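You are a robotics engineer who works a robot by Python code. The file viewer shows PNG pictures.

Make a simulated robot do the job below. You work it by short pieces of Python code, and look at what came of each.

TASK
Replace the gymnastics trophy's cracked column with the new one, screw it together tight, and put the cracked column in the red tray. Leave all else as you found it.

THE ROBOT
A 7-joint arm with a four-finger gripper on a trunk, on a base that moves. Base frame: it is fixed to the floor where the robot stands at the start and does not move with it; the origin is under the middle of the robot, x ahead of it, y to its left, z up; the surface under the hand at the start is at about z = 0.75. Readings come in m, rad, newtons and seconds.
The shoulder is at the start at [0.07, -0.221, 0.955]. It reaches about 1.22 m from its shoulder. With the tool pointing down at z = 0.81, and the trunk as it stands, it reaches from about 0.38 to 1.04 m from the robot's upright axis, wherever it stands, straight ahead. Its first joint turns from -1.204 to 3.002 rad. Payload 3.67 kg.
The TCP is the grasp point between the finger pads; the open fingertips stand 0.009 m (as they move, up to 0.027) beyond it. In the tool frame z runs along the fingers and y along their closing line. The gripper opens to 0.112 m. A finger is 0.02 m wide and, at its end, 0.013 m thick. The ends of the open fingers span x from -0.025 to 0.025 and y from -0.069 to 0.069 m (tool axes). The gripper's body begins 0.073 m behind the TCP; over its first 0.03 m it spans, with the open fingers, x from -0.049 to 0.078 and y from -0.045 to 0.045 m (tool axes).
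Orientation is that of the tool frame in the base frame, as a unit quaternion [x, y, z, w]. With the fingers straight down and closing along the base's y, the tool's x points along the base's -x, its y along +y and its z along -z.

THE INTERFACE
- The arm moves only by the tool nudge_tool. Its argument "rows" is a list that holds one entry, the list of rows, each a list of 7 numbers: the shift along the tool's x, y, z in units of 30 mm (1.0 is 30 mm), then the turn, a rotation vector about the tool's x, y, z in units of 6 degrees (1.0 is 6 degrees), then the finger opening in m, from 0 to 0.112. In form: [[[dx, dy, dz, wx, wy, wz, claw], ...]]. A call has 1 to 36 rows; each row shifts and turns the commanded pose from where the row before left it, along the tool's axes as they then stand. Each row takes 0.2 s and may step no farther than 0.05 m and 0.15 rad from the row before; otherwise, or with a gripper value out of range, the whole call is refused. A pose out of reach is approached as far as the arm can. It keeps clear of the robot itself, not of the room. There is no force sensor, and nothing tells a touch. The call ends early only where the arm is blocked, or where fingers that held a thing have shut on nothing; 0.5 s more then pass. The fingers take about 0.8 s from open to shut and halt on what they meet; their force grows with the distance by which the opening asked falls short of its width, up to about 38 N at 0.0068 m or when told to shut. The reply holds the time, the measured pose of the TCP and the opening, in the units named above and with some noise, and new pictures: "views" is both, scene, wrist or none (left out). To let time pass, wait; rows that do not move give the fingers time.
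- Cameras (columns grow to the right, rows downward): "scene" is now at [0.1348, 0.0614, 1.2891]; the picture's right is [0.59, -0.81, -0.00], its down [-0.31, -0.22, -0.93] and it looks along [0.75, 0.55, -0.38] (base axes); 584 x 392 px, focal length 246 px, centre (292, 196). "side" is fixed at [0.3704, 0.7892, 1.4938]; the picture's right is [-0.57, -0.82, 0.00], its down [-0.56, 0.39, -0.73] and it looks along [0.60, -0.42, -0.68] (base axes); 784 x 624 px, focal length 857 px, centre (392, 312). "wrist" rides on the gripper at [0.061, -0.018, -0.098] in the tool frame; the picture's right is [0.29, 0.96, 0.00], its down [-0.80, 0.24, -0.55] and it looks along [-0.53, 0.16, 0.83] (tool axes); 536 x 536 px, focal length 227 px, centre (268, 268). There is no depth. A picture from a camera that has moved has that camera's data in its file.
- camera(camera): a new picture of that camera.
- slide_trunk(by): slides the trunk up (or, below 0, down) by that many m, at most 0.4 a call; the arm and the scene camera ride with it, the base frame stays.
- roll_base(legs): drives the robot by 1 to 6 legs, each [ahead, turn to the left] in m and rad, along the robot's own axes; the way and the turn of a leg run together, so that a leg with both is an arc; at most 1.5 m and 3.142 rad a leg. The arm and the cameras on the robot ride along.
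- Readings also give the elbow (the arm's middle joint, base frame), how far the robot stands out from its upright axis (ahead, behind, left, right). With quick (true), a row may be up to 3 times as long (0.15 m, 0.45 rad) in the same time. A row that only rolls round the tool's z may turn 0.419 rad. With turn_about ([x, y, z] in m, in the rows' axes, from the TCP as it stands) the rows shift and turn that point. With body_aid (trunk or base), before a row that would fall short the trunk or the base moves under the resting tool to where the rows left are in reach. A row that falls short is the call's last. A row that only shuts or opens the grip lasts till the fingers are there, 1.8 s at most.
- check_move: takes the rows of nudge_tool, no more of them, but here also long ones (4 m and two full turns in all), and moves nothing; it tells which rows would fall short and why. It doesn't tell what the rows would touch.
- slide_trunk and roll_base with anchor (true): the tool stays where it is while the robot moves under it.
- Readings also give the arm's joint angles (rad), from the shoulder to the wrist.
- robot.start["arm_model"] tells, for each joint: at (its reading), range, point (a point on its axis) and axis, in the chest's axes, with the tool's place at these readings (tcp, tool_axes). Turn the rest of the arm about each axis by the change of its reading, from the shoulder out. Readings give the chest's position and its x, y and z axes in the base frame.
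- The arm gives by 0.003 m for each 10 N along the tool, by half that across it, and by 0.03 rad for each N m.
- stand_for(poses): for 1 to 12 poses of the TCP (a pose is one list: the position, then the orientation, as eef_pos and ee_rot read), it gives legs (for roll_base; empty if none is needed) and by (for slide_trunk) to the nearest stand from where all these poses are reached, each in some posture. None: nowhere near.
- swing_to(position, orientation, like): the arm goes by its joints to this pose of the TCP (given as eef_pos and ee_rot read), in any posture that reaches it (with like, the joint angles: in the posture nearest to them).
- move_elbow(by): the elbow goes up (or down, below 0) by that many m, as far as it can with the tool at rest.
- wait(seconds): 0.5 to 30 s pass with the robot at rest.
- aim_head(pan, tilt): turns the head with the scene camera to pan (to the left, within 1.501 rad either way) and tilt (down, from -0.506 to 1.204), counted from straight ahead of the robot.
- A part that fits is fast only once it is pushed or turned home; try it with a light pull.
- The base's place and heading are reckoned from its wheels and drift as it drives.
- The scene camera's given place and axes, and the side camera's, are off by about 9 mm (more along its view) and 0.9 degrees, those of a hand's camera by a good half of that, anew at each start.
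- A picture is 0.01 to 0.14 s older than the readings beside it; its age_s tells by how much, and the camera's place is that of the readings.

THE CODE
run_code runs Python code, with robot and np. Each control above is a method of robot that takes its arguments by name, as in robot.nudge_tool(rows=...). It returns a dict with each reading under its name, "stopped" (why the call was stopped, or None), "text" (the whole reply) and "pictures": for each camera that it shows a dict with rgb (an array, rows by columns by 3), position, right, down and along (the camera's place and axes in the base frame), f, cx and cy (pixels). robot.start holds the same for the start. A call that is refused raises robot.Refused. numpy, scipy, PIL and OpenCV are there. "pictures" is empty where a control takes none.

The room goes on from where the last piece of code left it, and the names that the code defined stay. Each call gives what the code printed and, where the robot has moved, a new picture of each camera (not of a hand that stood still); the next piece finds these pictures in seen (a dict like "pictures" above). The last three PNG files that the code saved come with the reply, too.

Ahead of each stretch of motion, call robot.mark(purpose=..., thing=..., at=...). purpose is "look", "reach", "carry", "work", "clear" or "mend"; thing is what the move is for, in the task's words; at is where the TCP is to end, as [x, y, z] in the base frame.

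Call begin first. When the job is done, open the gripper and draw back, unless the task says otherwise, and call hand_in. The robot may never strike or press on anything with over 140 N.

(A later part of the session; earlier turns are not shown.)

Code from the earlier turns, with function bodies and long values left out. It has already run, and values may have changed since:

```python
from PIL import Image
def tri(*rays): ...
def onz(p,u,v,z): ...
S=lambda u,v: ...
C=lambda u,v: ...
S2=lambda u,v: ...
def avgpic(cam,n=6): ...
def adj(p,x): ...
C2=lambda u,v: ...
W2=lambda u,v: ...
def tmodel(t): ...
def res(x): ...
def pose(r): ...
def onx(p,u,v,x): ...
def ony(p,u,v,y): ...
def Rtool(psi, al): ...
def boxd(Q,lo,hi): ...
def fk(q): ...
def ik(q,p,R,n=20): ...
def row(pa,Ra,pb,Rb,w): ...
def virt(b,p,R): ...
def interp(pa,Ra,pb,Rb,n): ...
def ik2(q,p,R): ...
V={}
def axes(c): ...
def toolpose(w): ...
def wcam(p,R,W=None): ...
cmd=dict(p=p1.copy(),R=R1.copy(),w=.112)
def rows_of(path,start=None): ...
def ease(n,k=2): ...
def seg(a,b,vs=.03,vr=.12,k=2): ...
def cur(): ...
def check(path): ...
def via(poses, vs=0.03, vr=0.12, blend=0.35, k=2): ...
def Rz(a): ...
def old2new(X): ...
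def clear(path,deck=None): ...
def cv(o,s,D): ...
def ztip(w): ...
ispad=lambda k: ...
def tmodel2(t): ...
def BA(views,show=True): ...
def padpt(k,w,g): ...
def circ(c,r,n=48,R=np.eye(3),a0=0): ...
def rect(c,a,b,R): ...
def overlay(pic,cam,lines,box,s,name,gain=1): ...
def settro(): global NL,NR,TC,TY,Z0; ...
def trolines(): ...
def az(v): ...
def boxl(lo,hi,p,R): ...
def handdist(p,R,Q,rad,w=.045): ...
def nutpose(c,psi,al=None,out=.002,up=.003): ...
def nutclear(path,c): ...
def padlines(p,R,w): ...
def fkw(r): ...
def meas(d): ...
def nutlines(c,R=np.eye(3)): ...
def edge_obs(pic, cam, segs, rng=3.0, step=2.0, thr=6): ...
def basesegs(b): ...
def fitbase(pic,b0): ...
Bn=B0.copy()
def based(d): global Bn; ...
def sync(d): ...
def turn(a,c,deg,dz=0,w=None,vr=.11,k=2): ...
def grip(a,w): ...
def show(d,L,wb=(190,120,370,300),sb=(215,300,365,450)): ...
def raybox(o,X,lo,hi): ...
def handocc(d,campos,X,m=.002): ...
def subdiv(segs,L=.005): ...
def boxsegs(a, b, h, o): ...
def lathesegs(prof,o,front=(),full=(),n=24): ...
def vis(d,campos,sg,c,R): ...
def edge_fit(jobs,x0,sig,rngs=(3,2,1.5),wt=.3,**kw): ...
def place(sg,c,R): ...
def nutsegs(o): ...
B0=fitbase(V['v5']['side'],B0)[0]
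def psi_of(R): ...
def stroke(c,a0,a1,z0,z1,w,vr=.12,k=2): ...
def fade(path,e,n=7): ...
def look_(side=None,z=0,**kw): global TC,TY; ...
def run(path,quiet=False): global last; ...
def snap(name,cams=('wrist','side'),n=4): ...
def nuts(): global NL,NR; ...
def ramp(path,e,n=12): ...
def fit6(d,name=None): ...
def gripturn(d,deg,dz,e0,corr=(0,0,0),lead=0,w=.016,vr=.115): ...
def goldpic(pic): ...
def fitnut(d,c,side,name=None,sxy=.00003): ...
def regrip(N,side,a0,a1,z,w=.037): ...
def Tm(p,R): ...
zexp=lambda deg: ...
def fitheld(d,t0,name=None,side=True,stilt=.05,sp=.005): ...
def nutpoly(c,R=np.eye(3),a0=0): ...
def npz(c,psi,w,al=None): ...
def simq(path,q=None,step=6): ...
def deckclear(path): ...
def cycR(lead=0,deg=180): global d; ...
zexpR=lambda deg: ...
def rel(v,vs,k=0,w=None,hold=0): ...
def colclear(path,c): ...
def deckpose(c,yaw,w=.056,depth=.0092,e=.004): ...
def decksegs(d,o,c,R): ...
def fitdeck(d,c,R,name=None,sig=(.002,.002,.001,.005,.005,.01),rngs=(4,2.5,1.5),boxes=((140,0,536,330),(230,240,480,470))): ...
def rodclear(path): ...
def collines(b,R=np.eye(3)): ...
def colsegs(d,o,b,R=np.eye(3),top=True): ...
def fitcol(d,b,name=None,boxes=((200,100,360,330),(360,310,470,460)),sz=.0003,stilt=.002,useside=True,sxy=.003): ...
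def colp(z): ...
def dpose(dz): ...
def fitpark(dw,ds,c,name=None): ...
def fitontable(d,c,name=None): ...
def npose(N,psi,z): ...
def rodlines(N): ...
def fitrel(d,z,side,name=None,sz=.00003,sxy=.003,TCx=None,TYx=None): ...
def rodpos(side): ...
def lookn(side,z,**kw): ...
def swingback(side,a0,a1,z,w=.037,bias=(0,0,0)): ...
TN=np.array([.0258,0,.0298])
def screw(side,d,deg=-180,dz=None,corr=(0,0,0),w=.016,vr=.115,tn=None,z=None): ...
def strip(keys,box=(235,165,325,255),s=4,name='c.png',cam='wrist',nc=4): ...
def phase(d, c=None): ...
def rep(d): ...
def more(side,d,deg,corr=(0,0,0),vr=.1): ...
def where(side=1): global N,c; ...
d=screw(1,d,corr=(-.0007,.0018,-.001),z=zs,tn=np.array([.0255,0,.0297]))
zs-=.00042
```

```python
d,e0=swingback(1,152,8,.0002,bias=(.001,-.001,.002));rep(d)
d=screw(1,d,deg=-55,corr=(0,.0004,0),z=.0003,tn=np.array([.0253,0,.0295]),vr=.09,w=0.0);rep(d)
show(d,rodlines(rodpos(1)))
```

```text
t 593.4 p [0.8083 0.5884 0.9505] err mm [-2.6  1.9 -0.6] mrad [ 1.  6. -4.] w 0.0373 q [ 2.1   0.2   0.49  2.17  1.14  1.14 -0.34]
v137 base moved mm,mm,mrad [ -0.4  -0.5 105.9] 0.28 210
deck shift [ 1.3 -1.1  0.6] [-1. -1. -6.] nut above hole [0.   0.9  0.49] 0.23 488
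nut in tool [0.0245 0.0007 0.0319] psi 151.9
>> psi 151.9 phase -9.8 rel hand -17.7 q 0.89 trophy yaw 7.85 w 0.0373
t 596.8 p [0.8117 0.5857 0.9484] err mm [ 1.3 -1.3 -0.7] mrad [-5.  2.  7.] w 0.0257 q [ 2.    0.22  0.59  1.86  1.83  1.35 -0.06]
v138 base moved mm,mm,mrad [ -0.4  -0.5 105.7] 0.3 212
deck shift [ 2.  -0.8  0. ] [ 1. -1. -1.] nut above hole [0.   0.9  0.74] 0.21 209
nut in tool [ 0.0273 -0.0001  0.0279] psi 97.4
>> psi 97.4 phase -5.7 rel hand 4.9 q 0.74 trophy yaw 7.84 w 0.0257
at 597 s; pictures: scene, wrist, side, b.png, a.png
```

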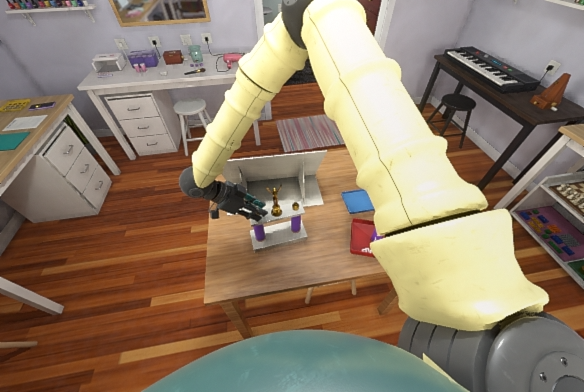

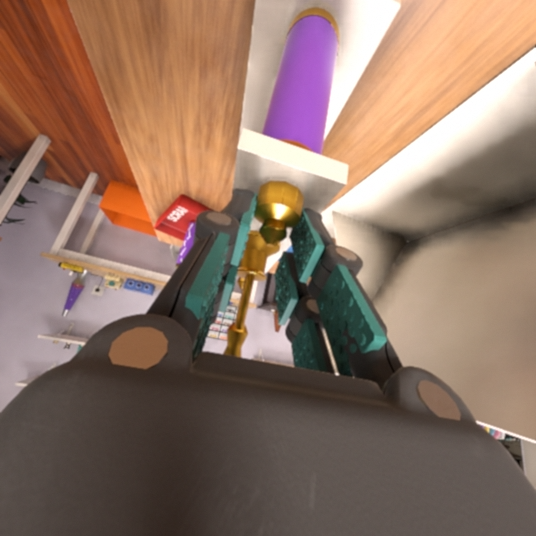

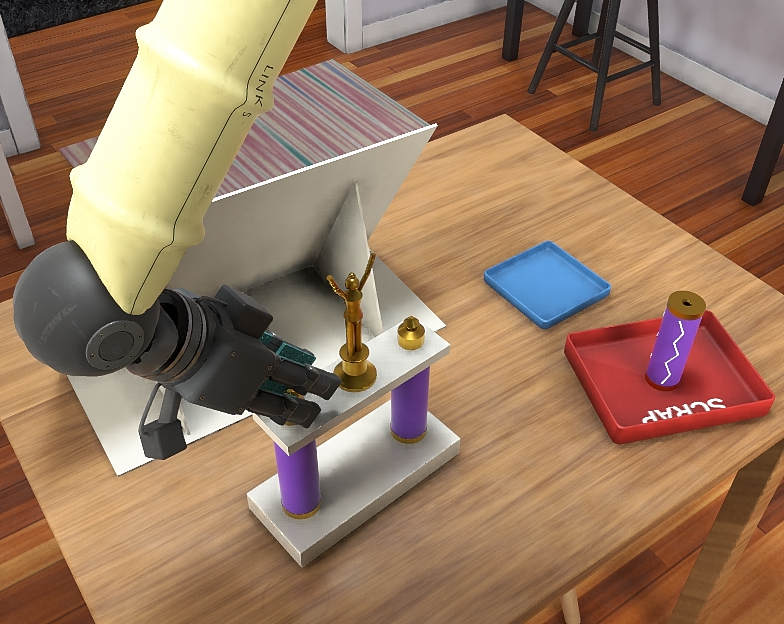

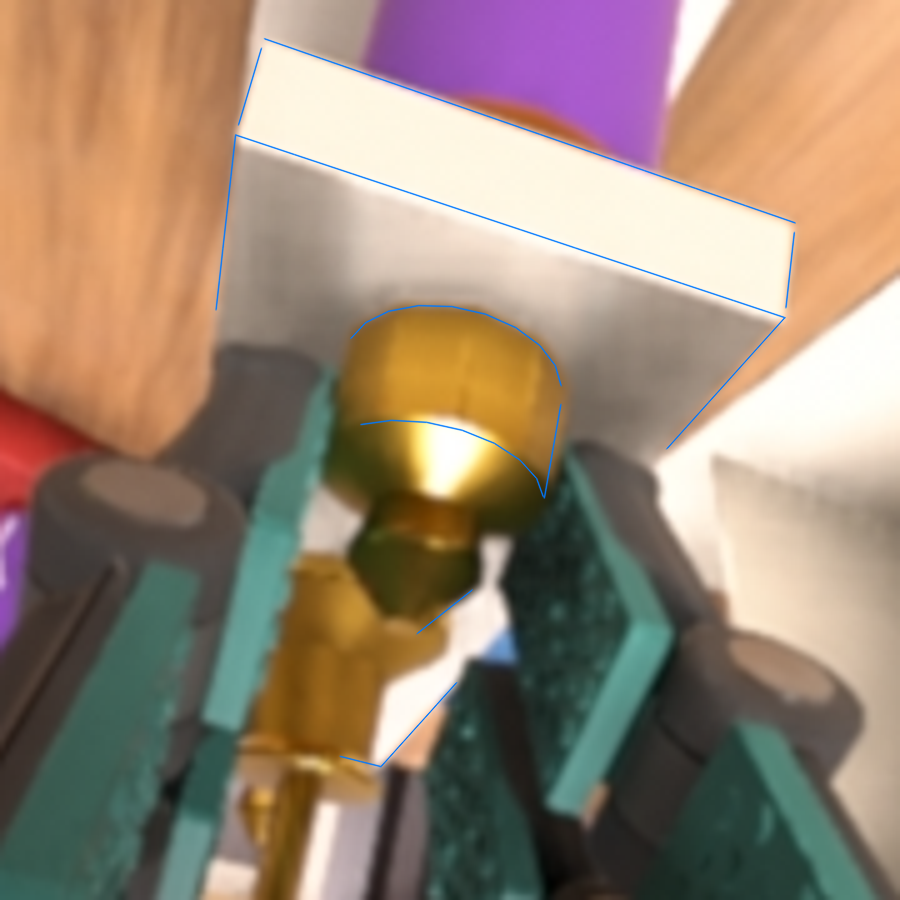

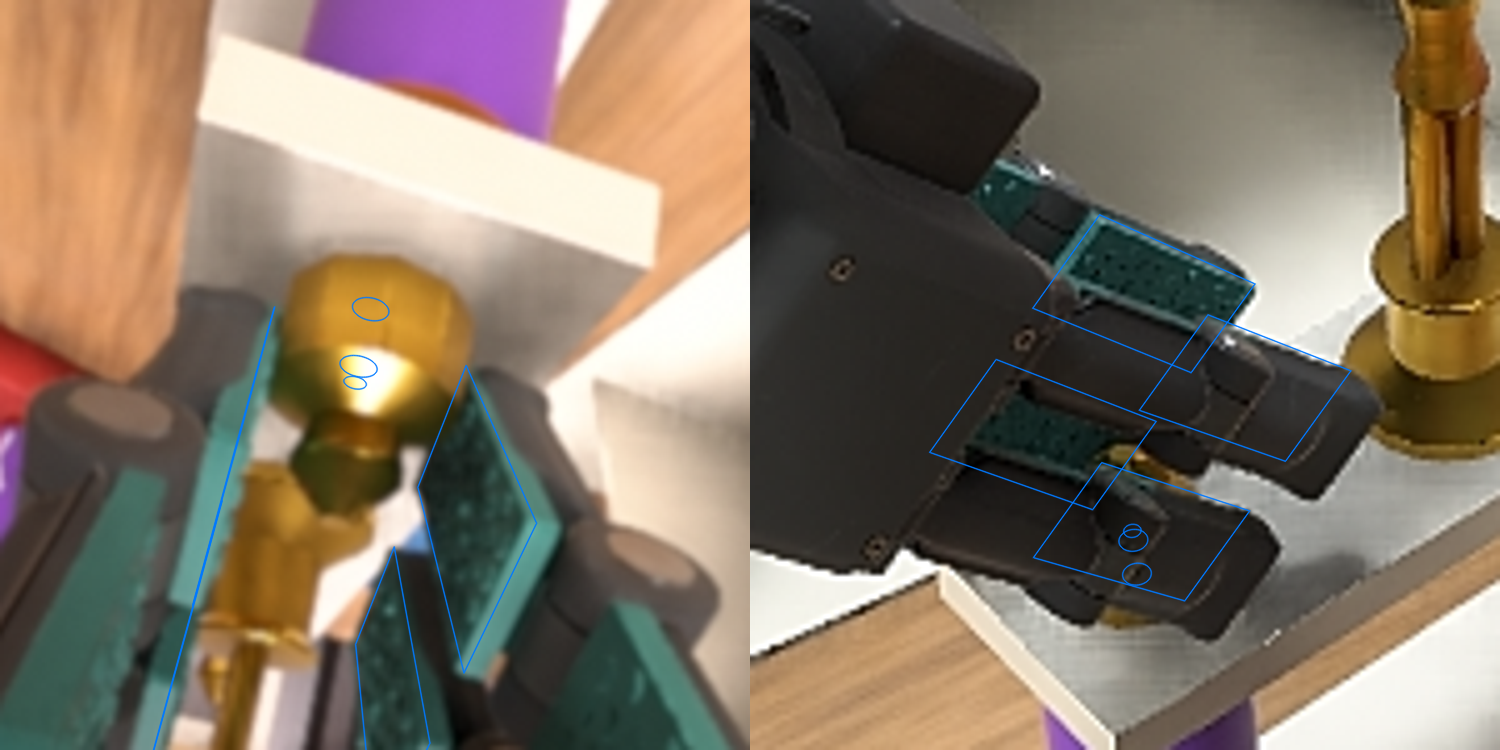

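```python
e=d['R']@(d['t']-np.array([.0255,0,.0295]));print(e)
d=more(1,d,-48,corr=e*.8,vr=.08)
strip(['v136','v137','v138','v139'])
```

```text
[-0.0004  0.0024  0.0001]
t 599.5 p [0.8118 0.5894 0.9481] err mm [ 2.8  2.1 -0.8] mrad [ 8. -6. -2.] w 0.0256 q [1.94 0.33 0.62 1.66 2.27 1.41 0.32]
v139 base moved mm,mm,mrad [ -0.7  -0.8 102.5] 0.26 207
deck shift [ 1.3 -0.9  0.4] [ 1. -0. -1.] nut above hole [0.   0.9  0.53] 0.29 296
nut in tool [ 0.0224 -0.0002  0.0312] psi 49.4
>> psi 49.4 phase -3.9 rel hand -17.3 q 0.85 trophy yaw 7.66 w 0.0256
at 599 s; pictures: scene, wrist, side, b.png, c.png
```

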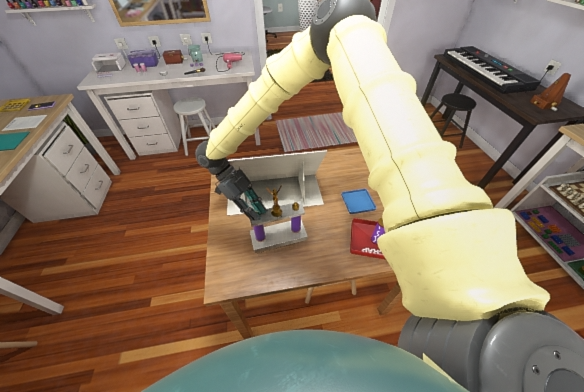

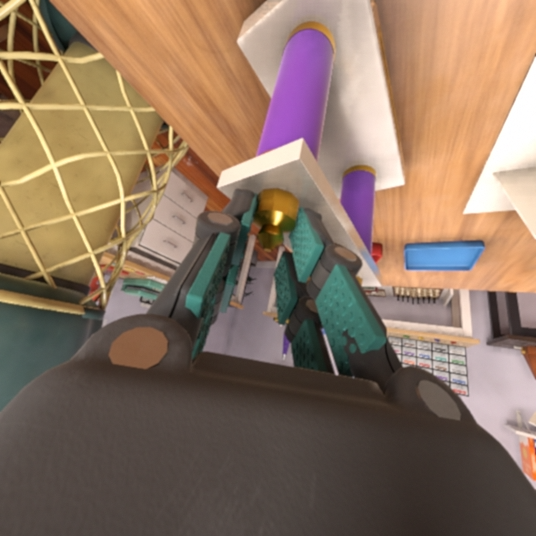

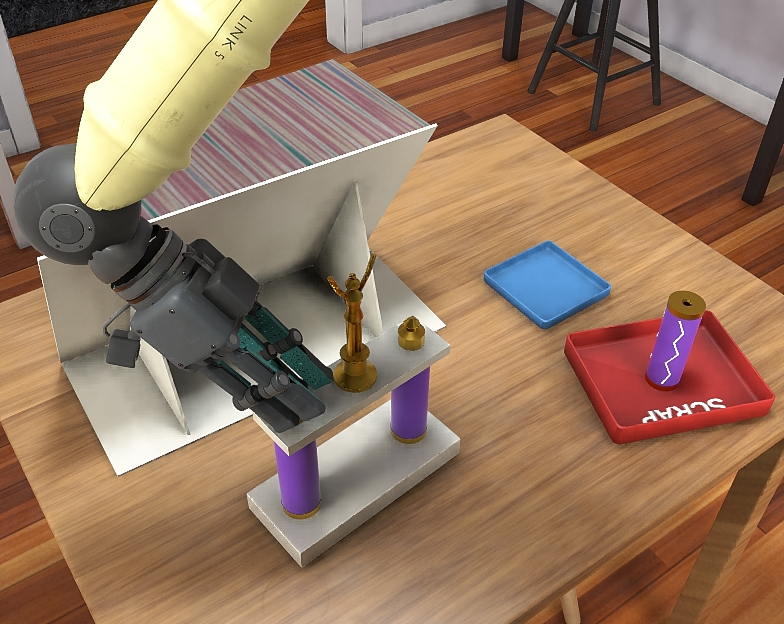

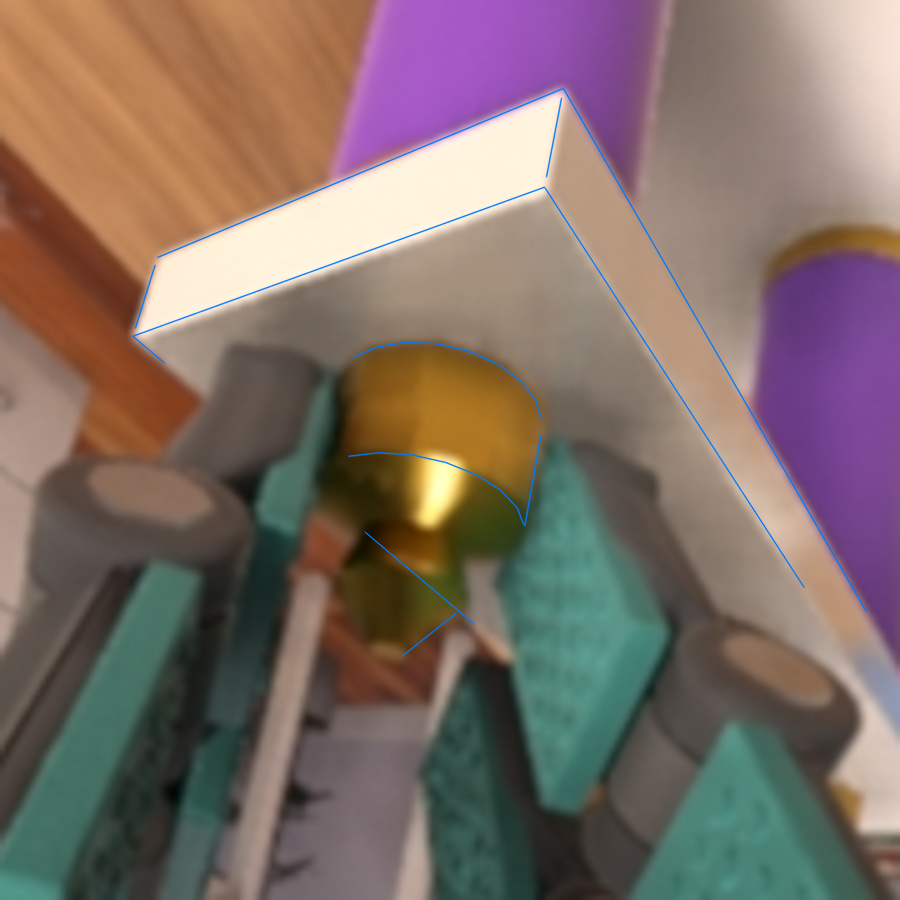

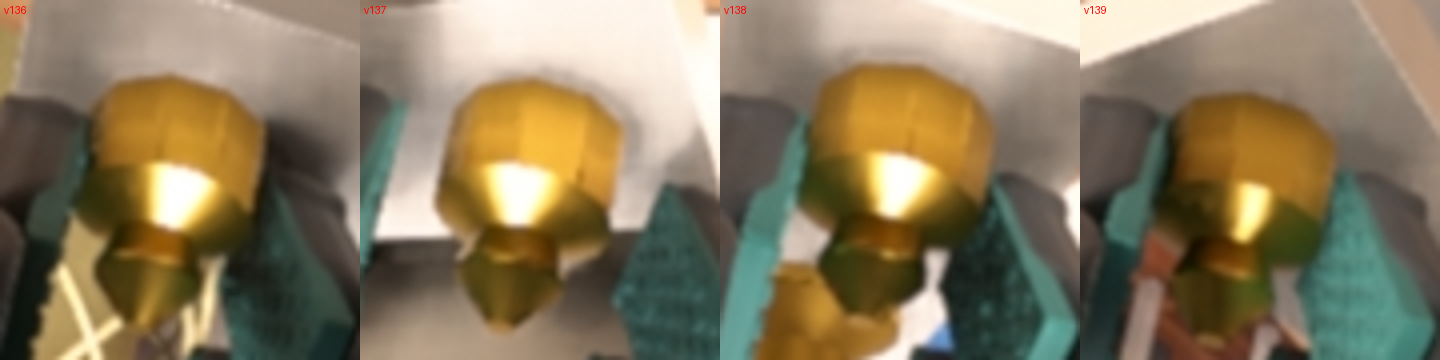

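```python
e=d['R']@(d['t']-np.array([.0250,0,.0298]));print(e)
d=more(1,d,-22,corr=e*.5,vr=.08)
strip(['v137','v138','v139','v140'])
```

```text
[-0.0021 -0.002   0.0006]
t 600.9 p [0.8093 0.5888 0.9482] err mm [-2.5  1.6 -0.5] mrad [ 2. -4.  1.] w 0.0259 q [1.93 0.41 0.62 1.64 2.44 1.35 0.53]
v140 base moved mm,mm,mrad [ -0.6  -0.8 101.8] 0.23 211
deck shift [ 0.3 -0.5 -0.2] [-2.  2. -0.] nut above hole [-0.   0.9  0.5] 0.29 434
nut in tool [0.0246 0.0003 0.0297] psi 27.4
>> psi 27.4 phase -6.2 rel hand 2.3 q 0.53 trophy yaw 7.62 w 0.0259
at 601 s; pictures: scene, wrist, side, b.png, c.png
```

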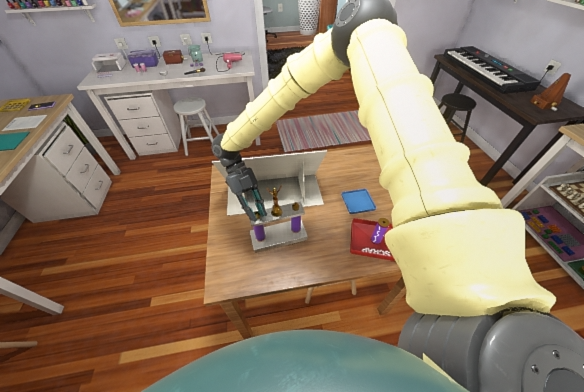

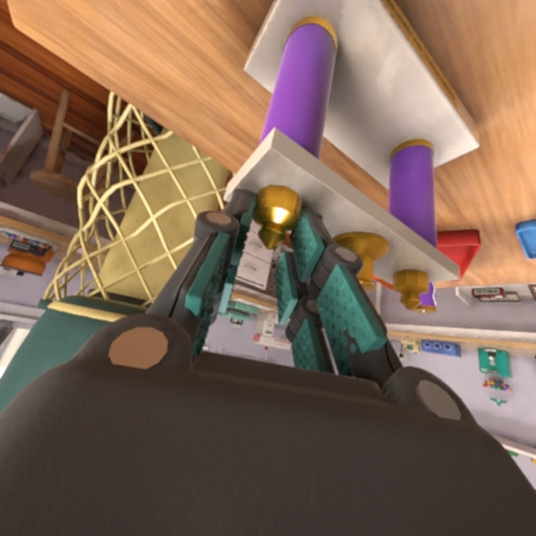

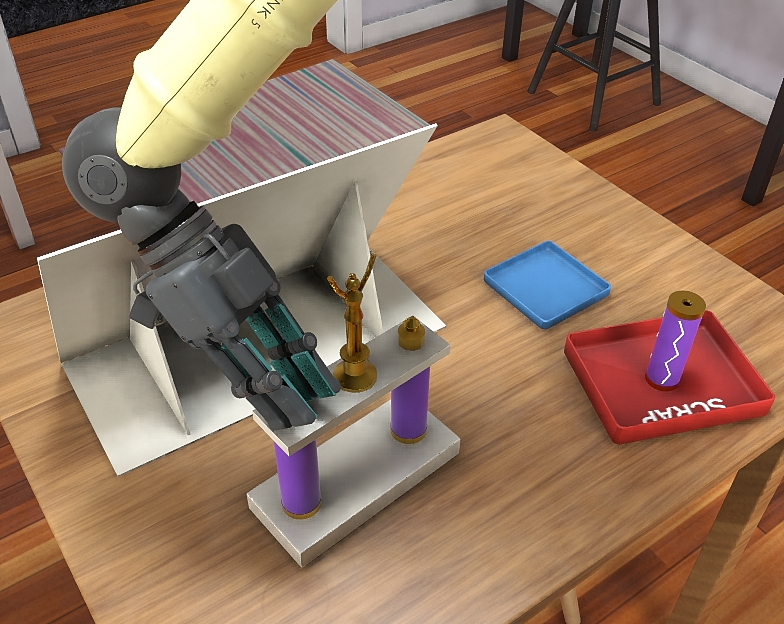

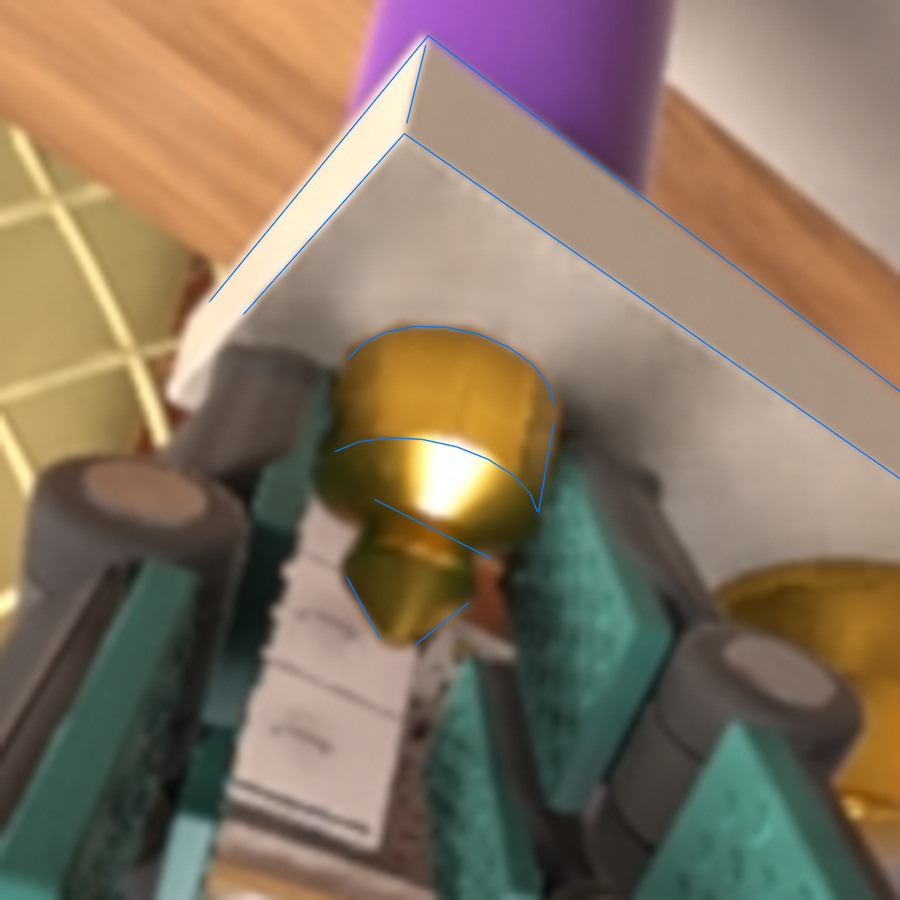

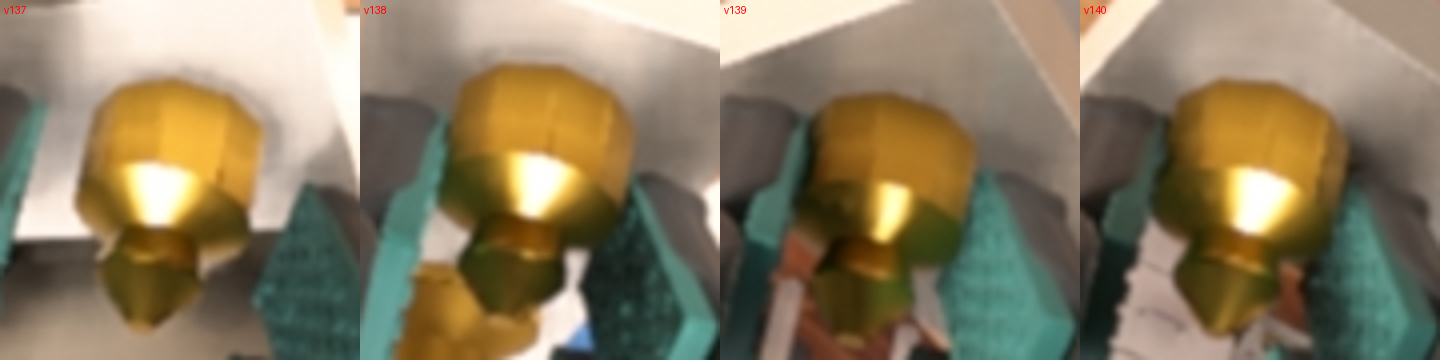

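```python
robot.mark(purpose="work",thing="light pull on the left finial nut",at=[float(x) for x in cmd['p']+[0,0,.0022]])
run(rel([0,0,.0022],.0012))
d=lookn(1,.0003,name='b.png');rep(d);fit6(d)
a=cur();a1=(a[0],a[1],.040);nuts()
pth=[a1]+via([a1,(a[0]+[.008,.005,.036],a[1],.040),(a[0]+[0,.06,.085],Rtool(40,34),.05),((.77,.72,1.12),Rtool(60,22),.07)],vs=.022,vr=.1)
print(len(pth),check(pth)['text'][:300],clear(pth),nutclear(pth,rodpos(1)));print([float(clear([q])[0]) for q in pth])
```

```text
t 601.5 p [0.8092 0.5889 0.9483] err mm [ 0.   1.1 -2. ] mrad [-1.  1. -1.] w 0.0259 q [1.93 0.41 0.62 1.64 2.44 1.35 0.53]
v141 base moved mm,mm,mrad [ -0.6  -0.8 101.9] 0.2 213
deck shift [ 0.5 -0.2 -0.2] [-3.  3.  0.] nut above hole [-0.    0.9   0.49] 0.28 427
nut in tool [0.0247 0.0003 0.0297] psi 27.3
>> psi 27.3 phase -6.1 rel hand 2.6 q 0.5 trophy yaw 7.62 w 0.0259
fit6 [ 1.1 -0.2  0.1  1.7 -3.1 -2.1] 0.2 626
14 every row is in reach (np.float64(0.0161), np.float64(0.0435)) 0.0062
[0.0161, 0.0186, 0.0205, 0.0198, 0.0287, 0.04, 0.0507, 0.0597, 0.0714, 0.0857, 0.1017, 0.119, 0.1311, 0.1372]
at 602 s; pictures: scene, wrist, side, b.png
```

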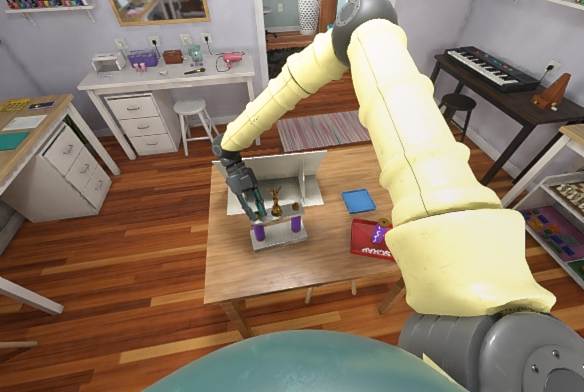

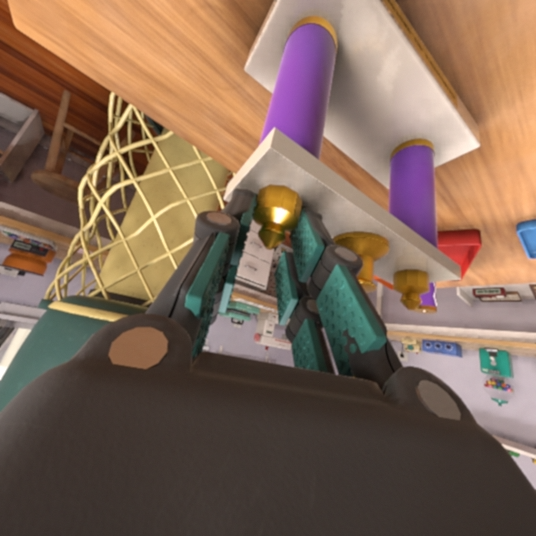

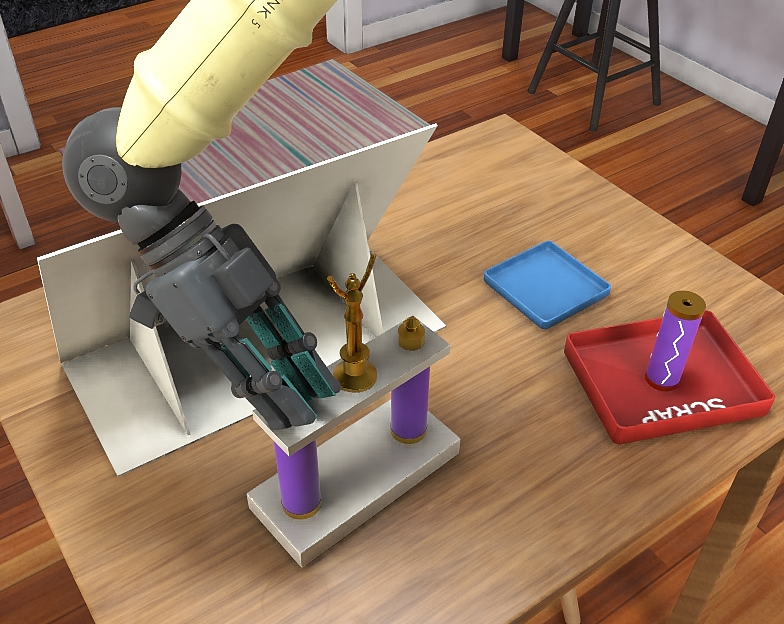

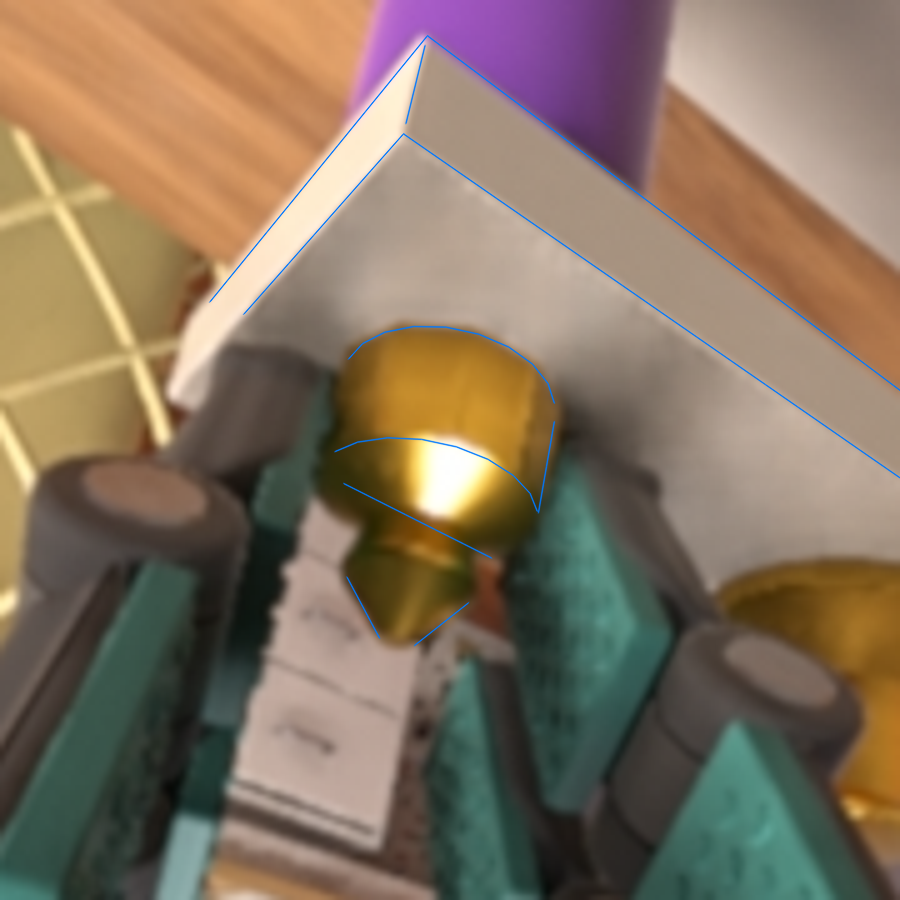

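```python
pth=[a1]+via([a1,(a[0]+[.008,.005,.036],a[1],.040),(a[0]+[0,.06,.085],Rtool(36,36),.05),((.79,.72,1.12),Rtool(50,28),.11)],vs=.022,vr=.1)
assert 'every row' in check(pth)['text'] and clear(pth)[0]>.012 and clear(pth)[1]>.03
robot.mark(purpose="clear",thing="gymnastics trophy",at=[.79,.72,1.12])
run(pth)
d=look_();fit6(d)
k0='v2'
A=[np.clip(np.array(V[k]['side']['rgb']),0,255).astype(np.uint8)[200:600,220:784] for k in (k0,d['name'])]
Image.fromarray(np.vstack(A)).resize((564*2,1600),Image.LANCZOS).save('a.png')
Image.fromarray(np.clip(np.array(d['side']['rgb']),0,255).astype(np.uint8)[240:580,230:480]).resize((1000,1360),Image.LANCZOS).save('b.png')
```

```text
t 605.0 p [0.7893 0.7195 1.1232] err mm [-0.7 -0.5  3.2] mrad [-1.  1. -5.] w 0.1101 q [2.14 0.26 0.82 1.68 2.38 1.45 0.42]
v142 base moved mm,mm,mrad [ -0.5  -0.5 105.4] 0.29 213
fit6 [ 1.1 -0.3  0.1  1.7 -4.5 -4.7] 0.16 671
at 605 s; pictures: scene, wrist, side, a.png, b.png
```

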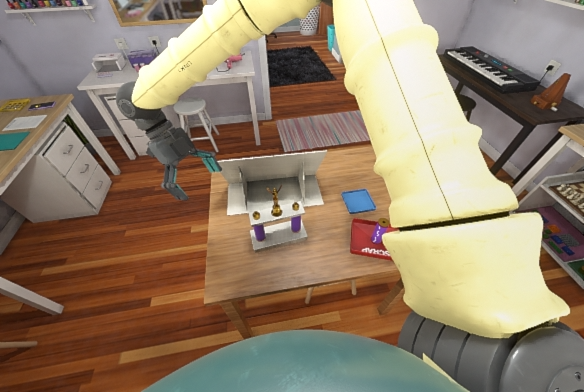

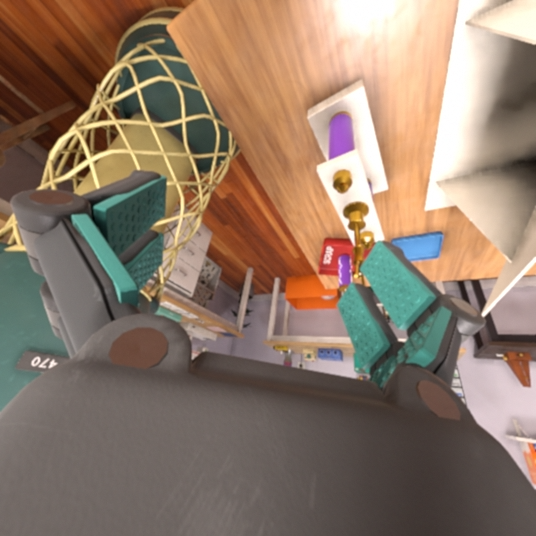

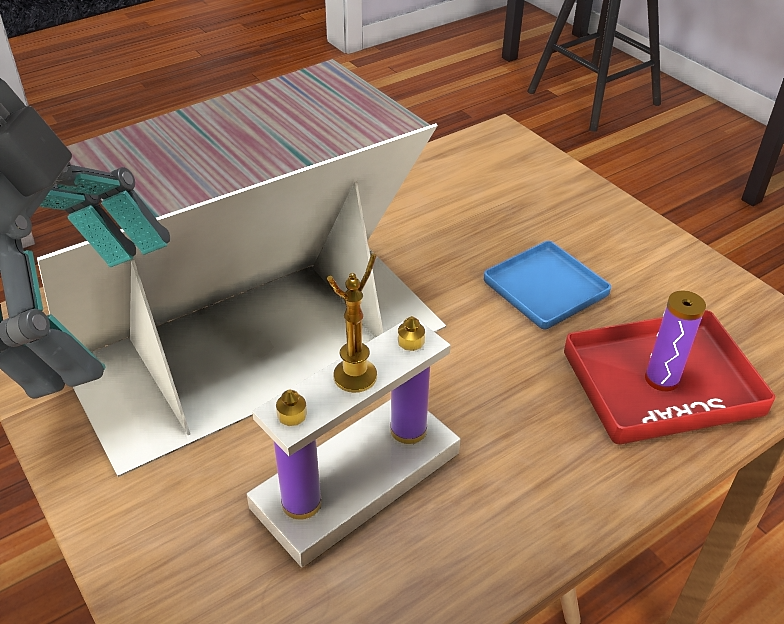

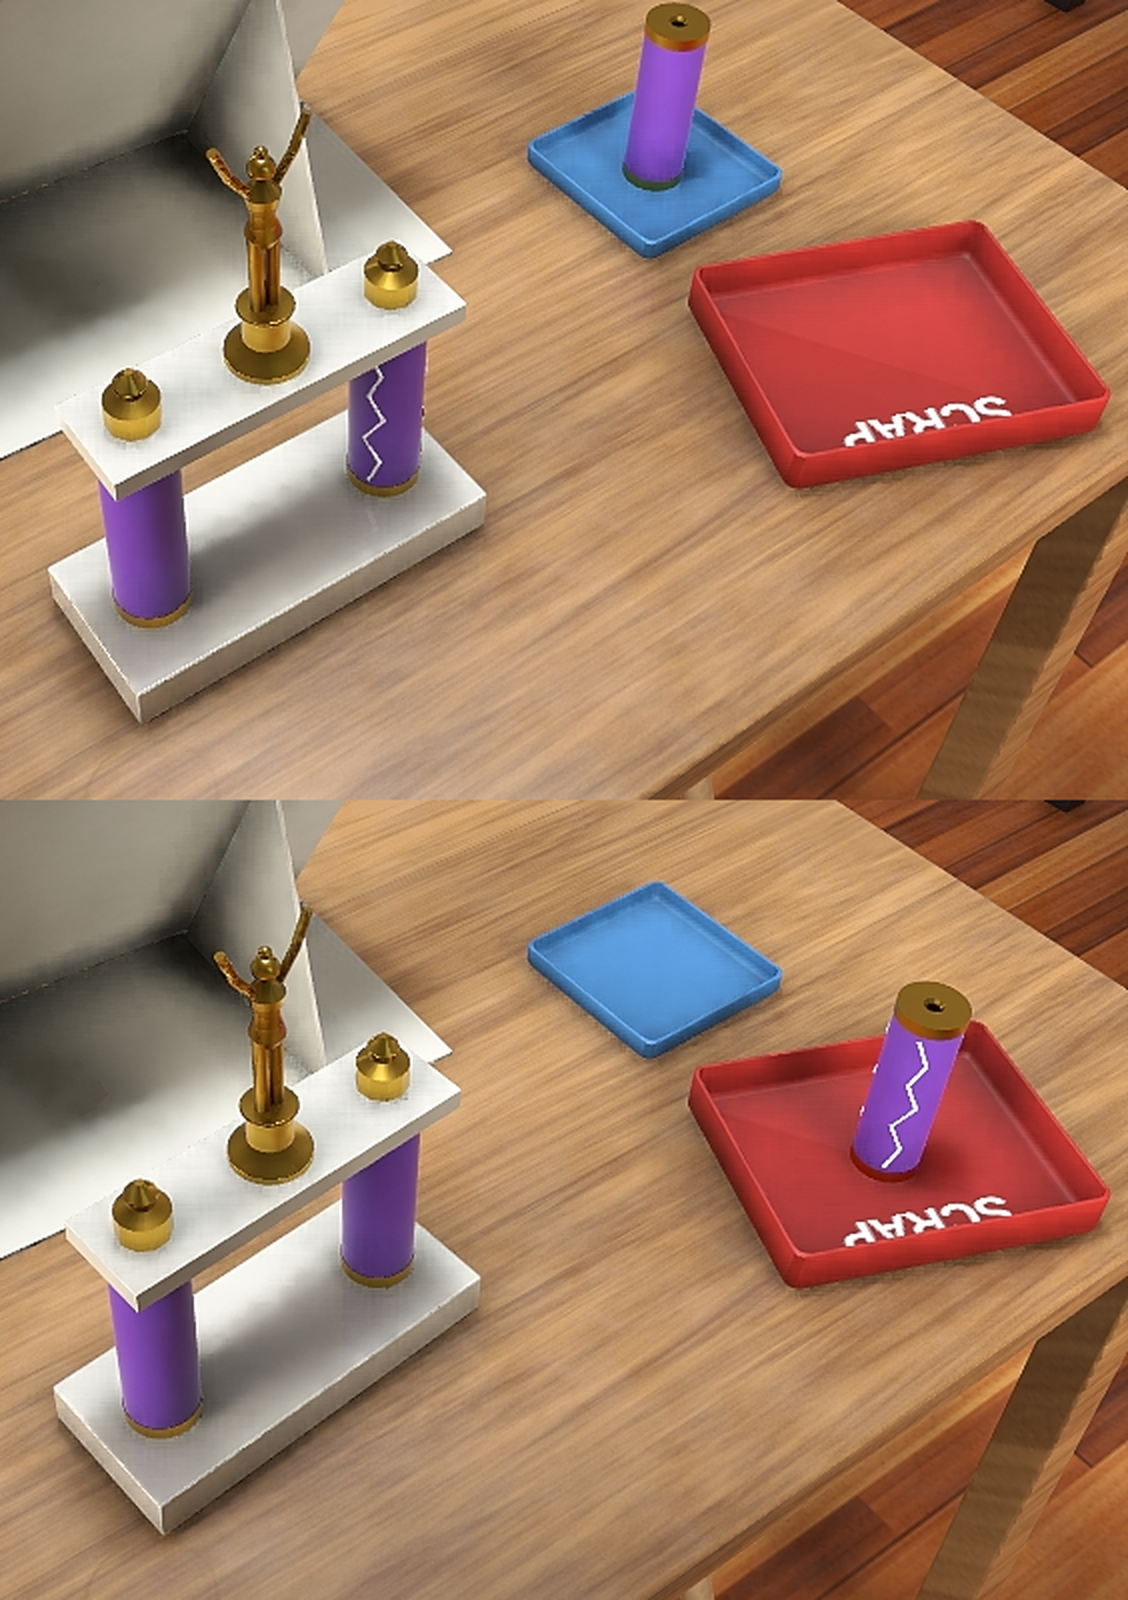

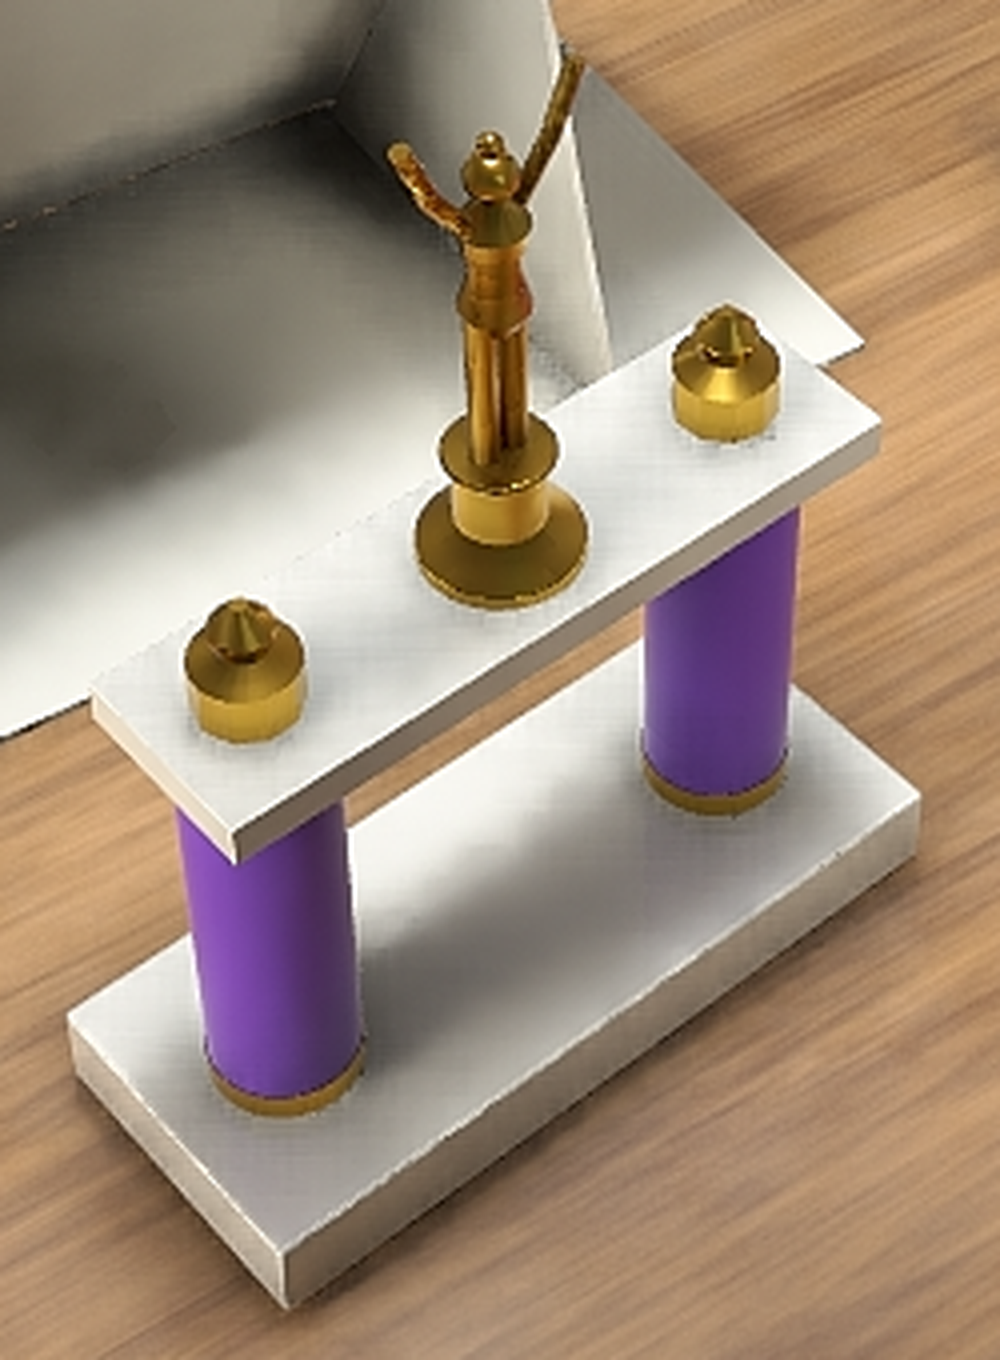

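Request:
hand_in()

```text
Handed in.
```

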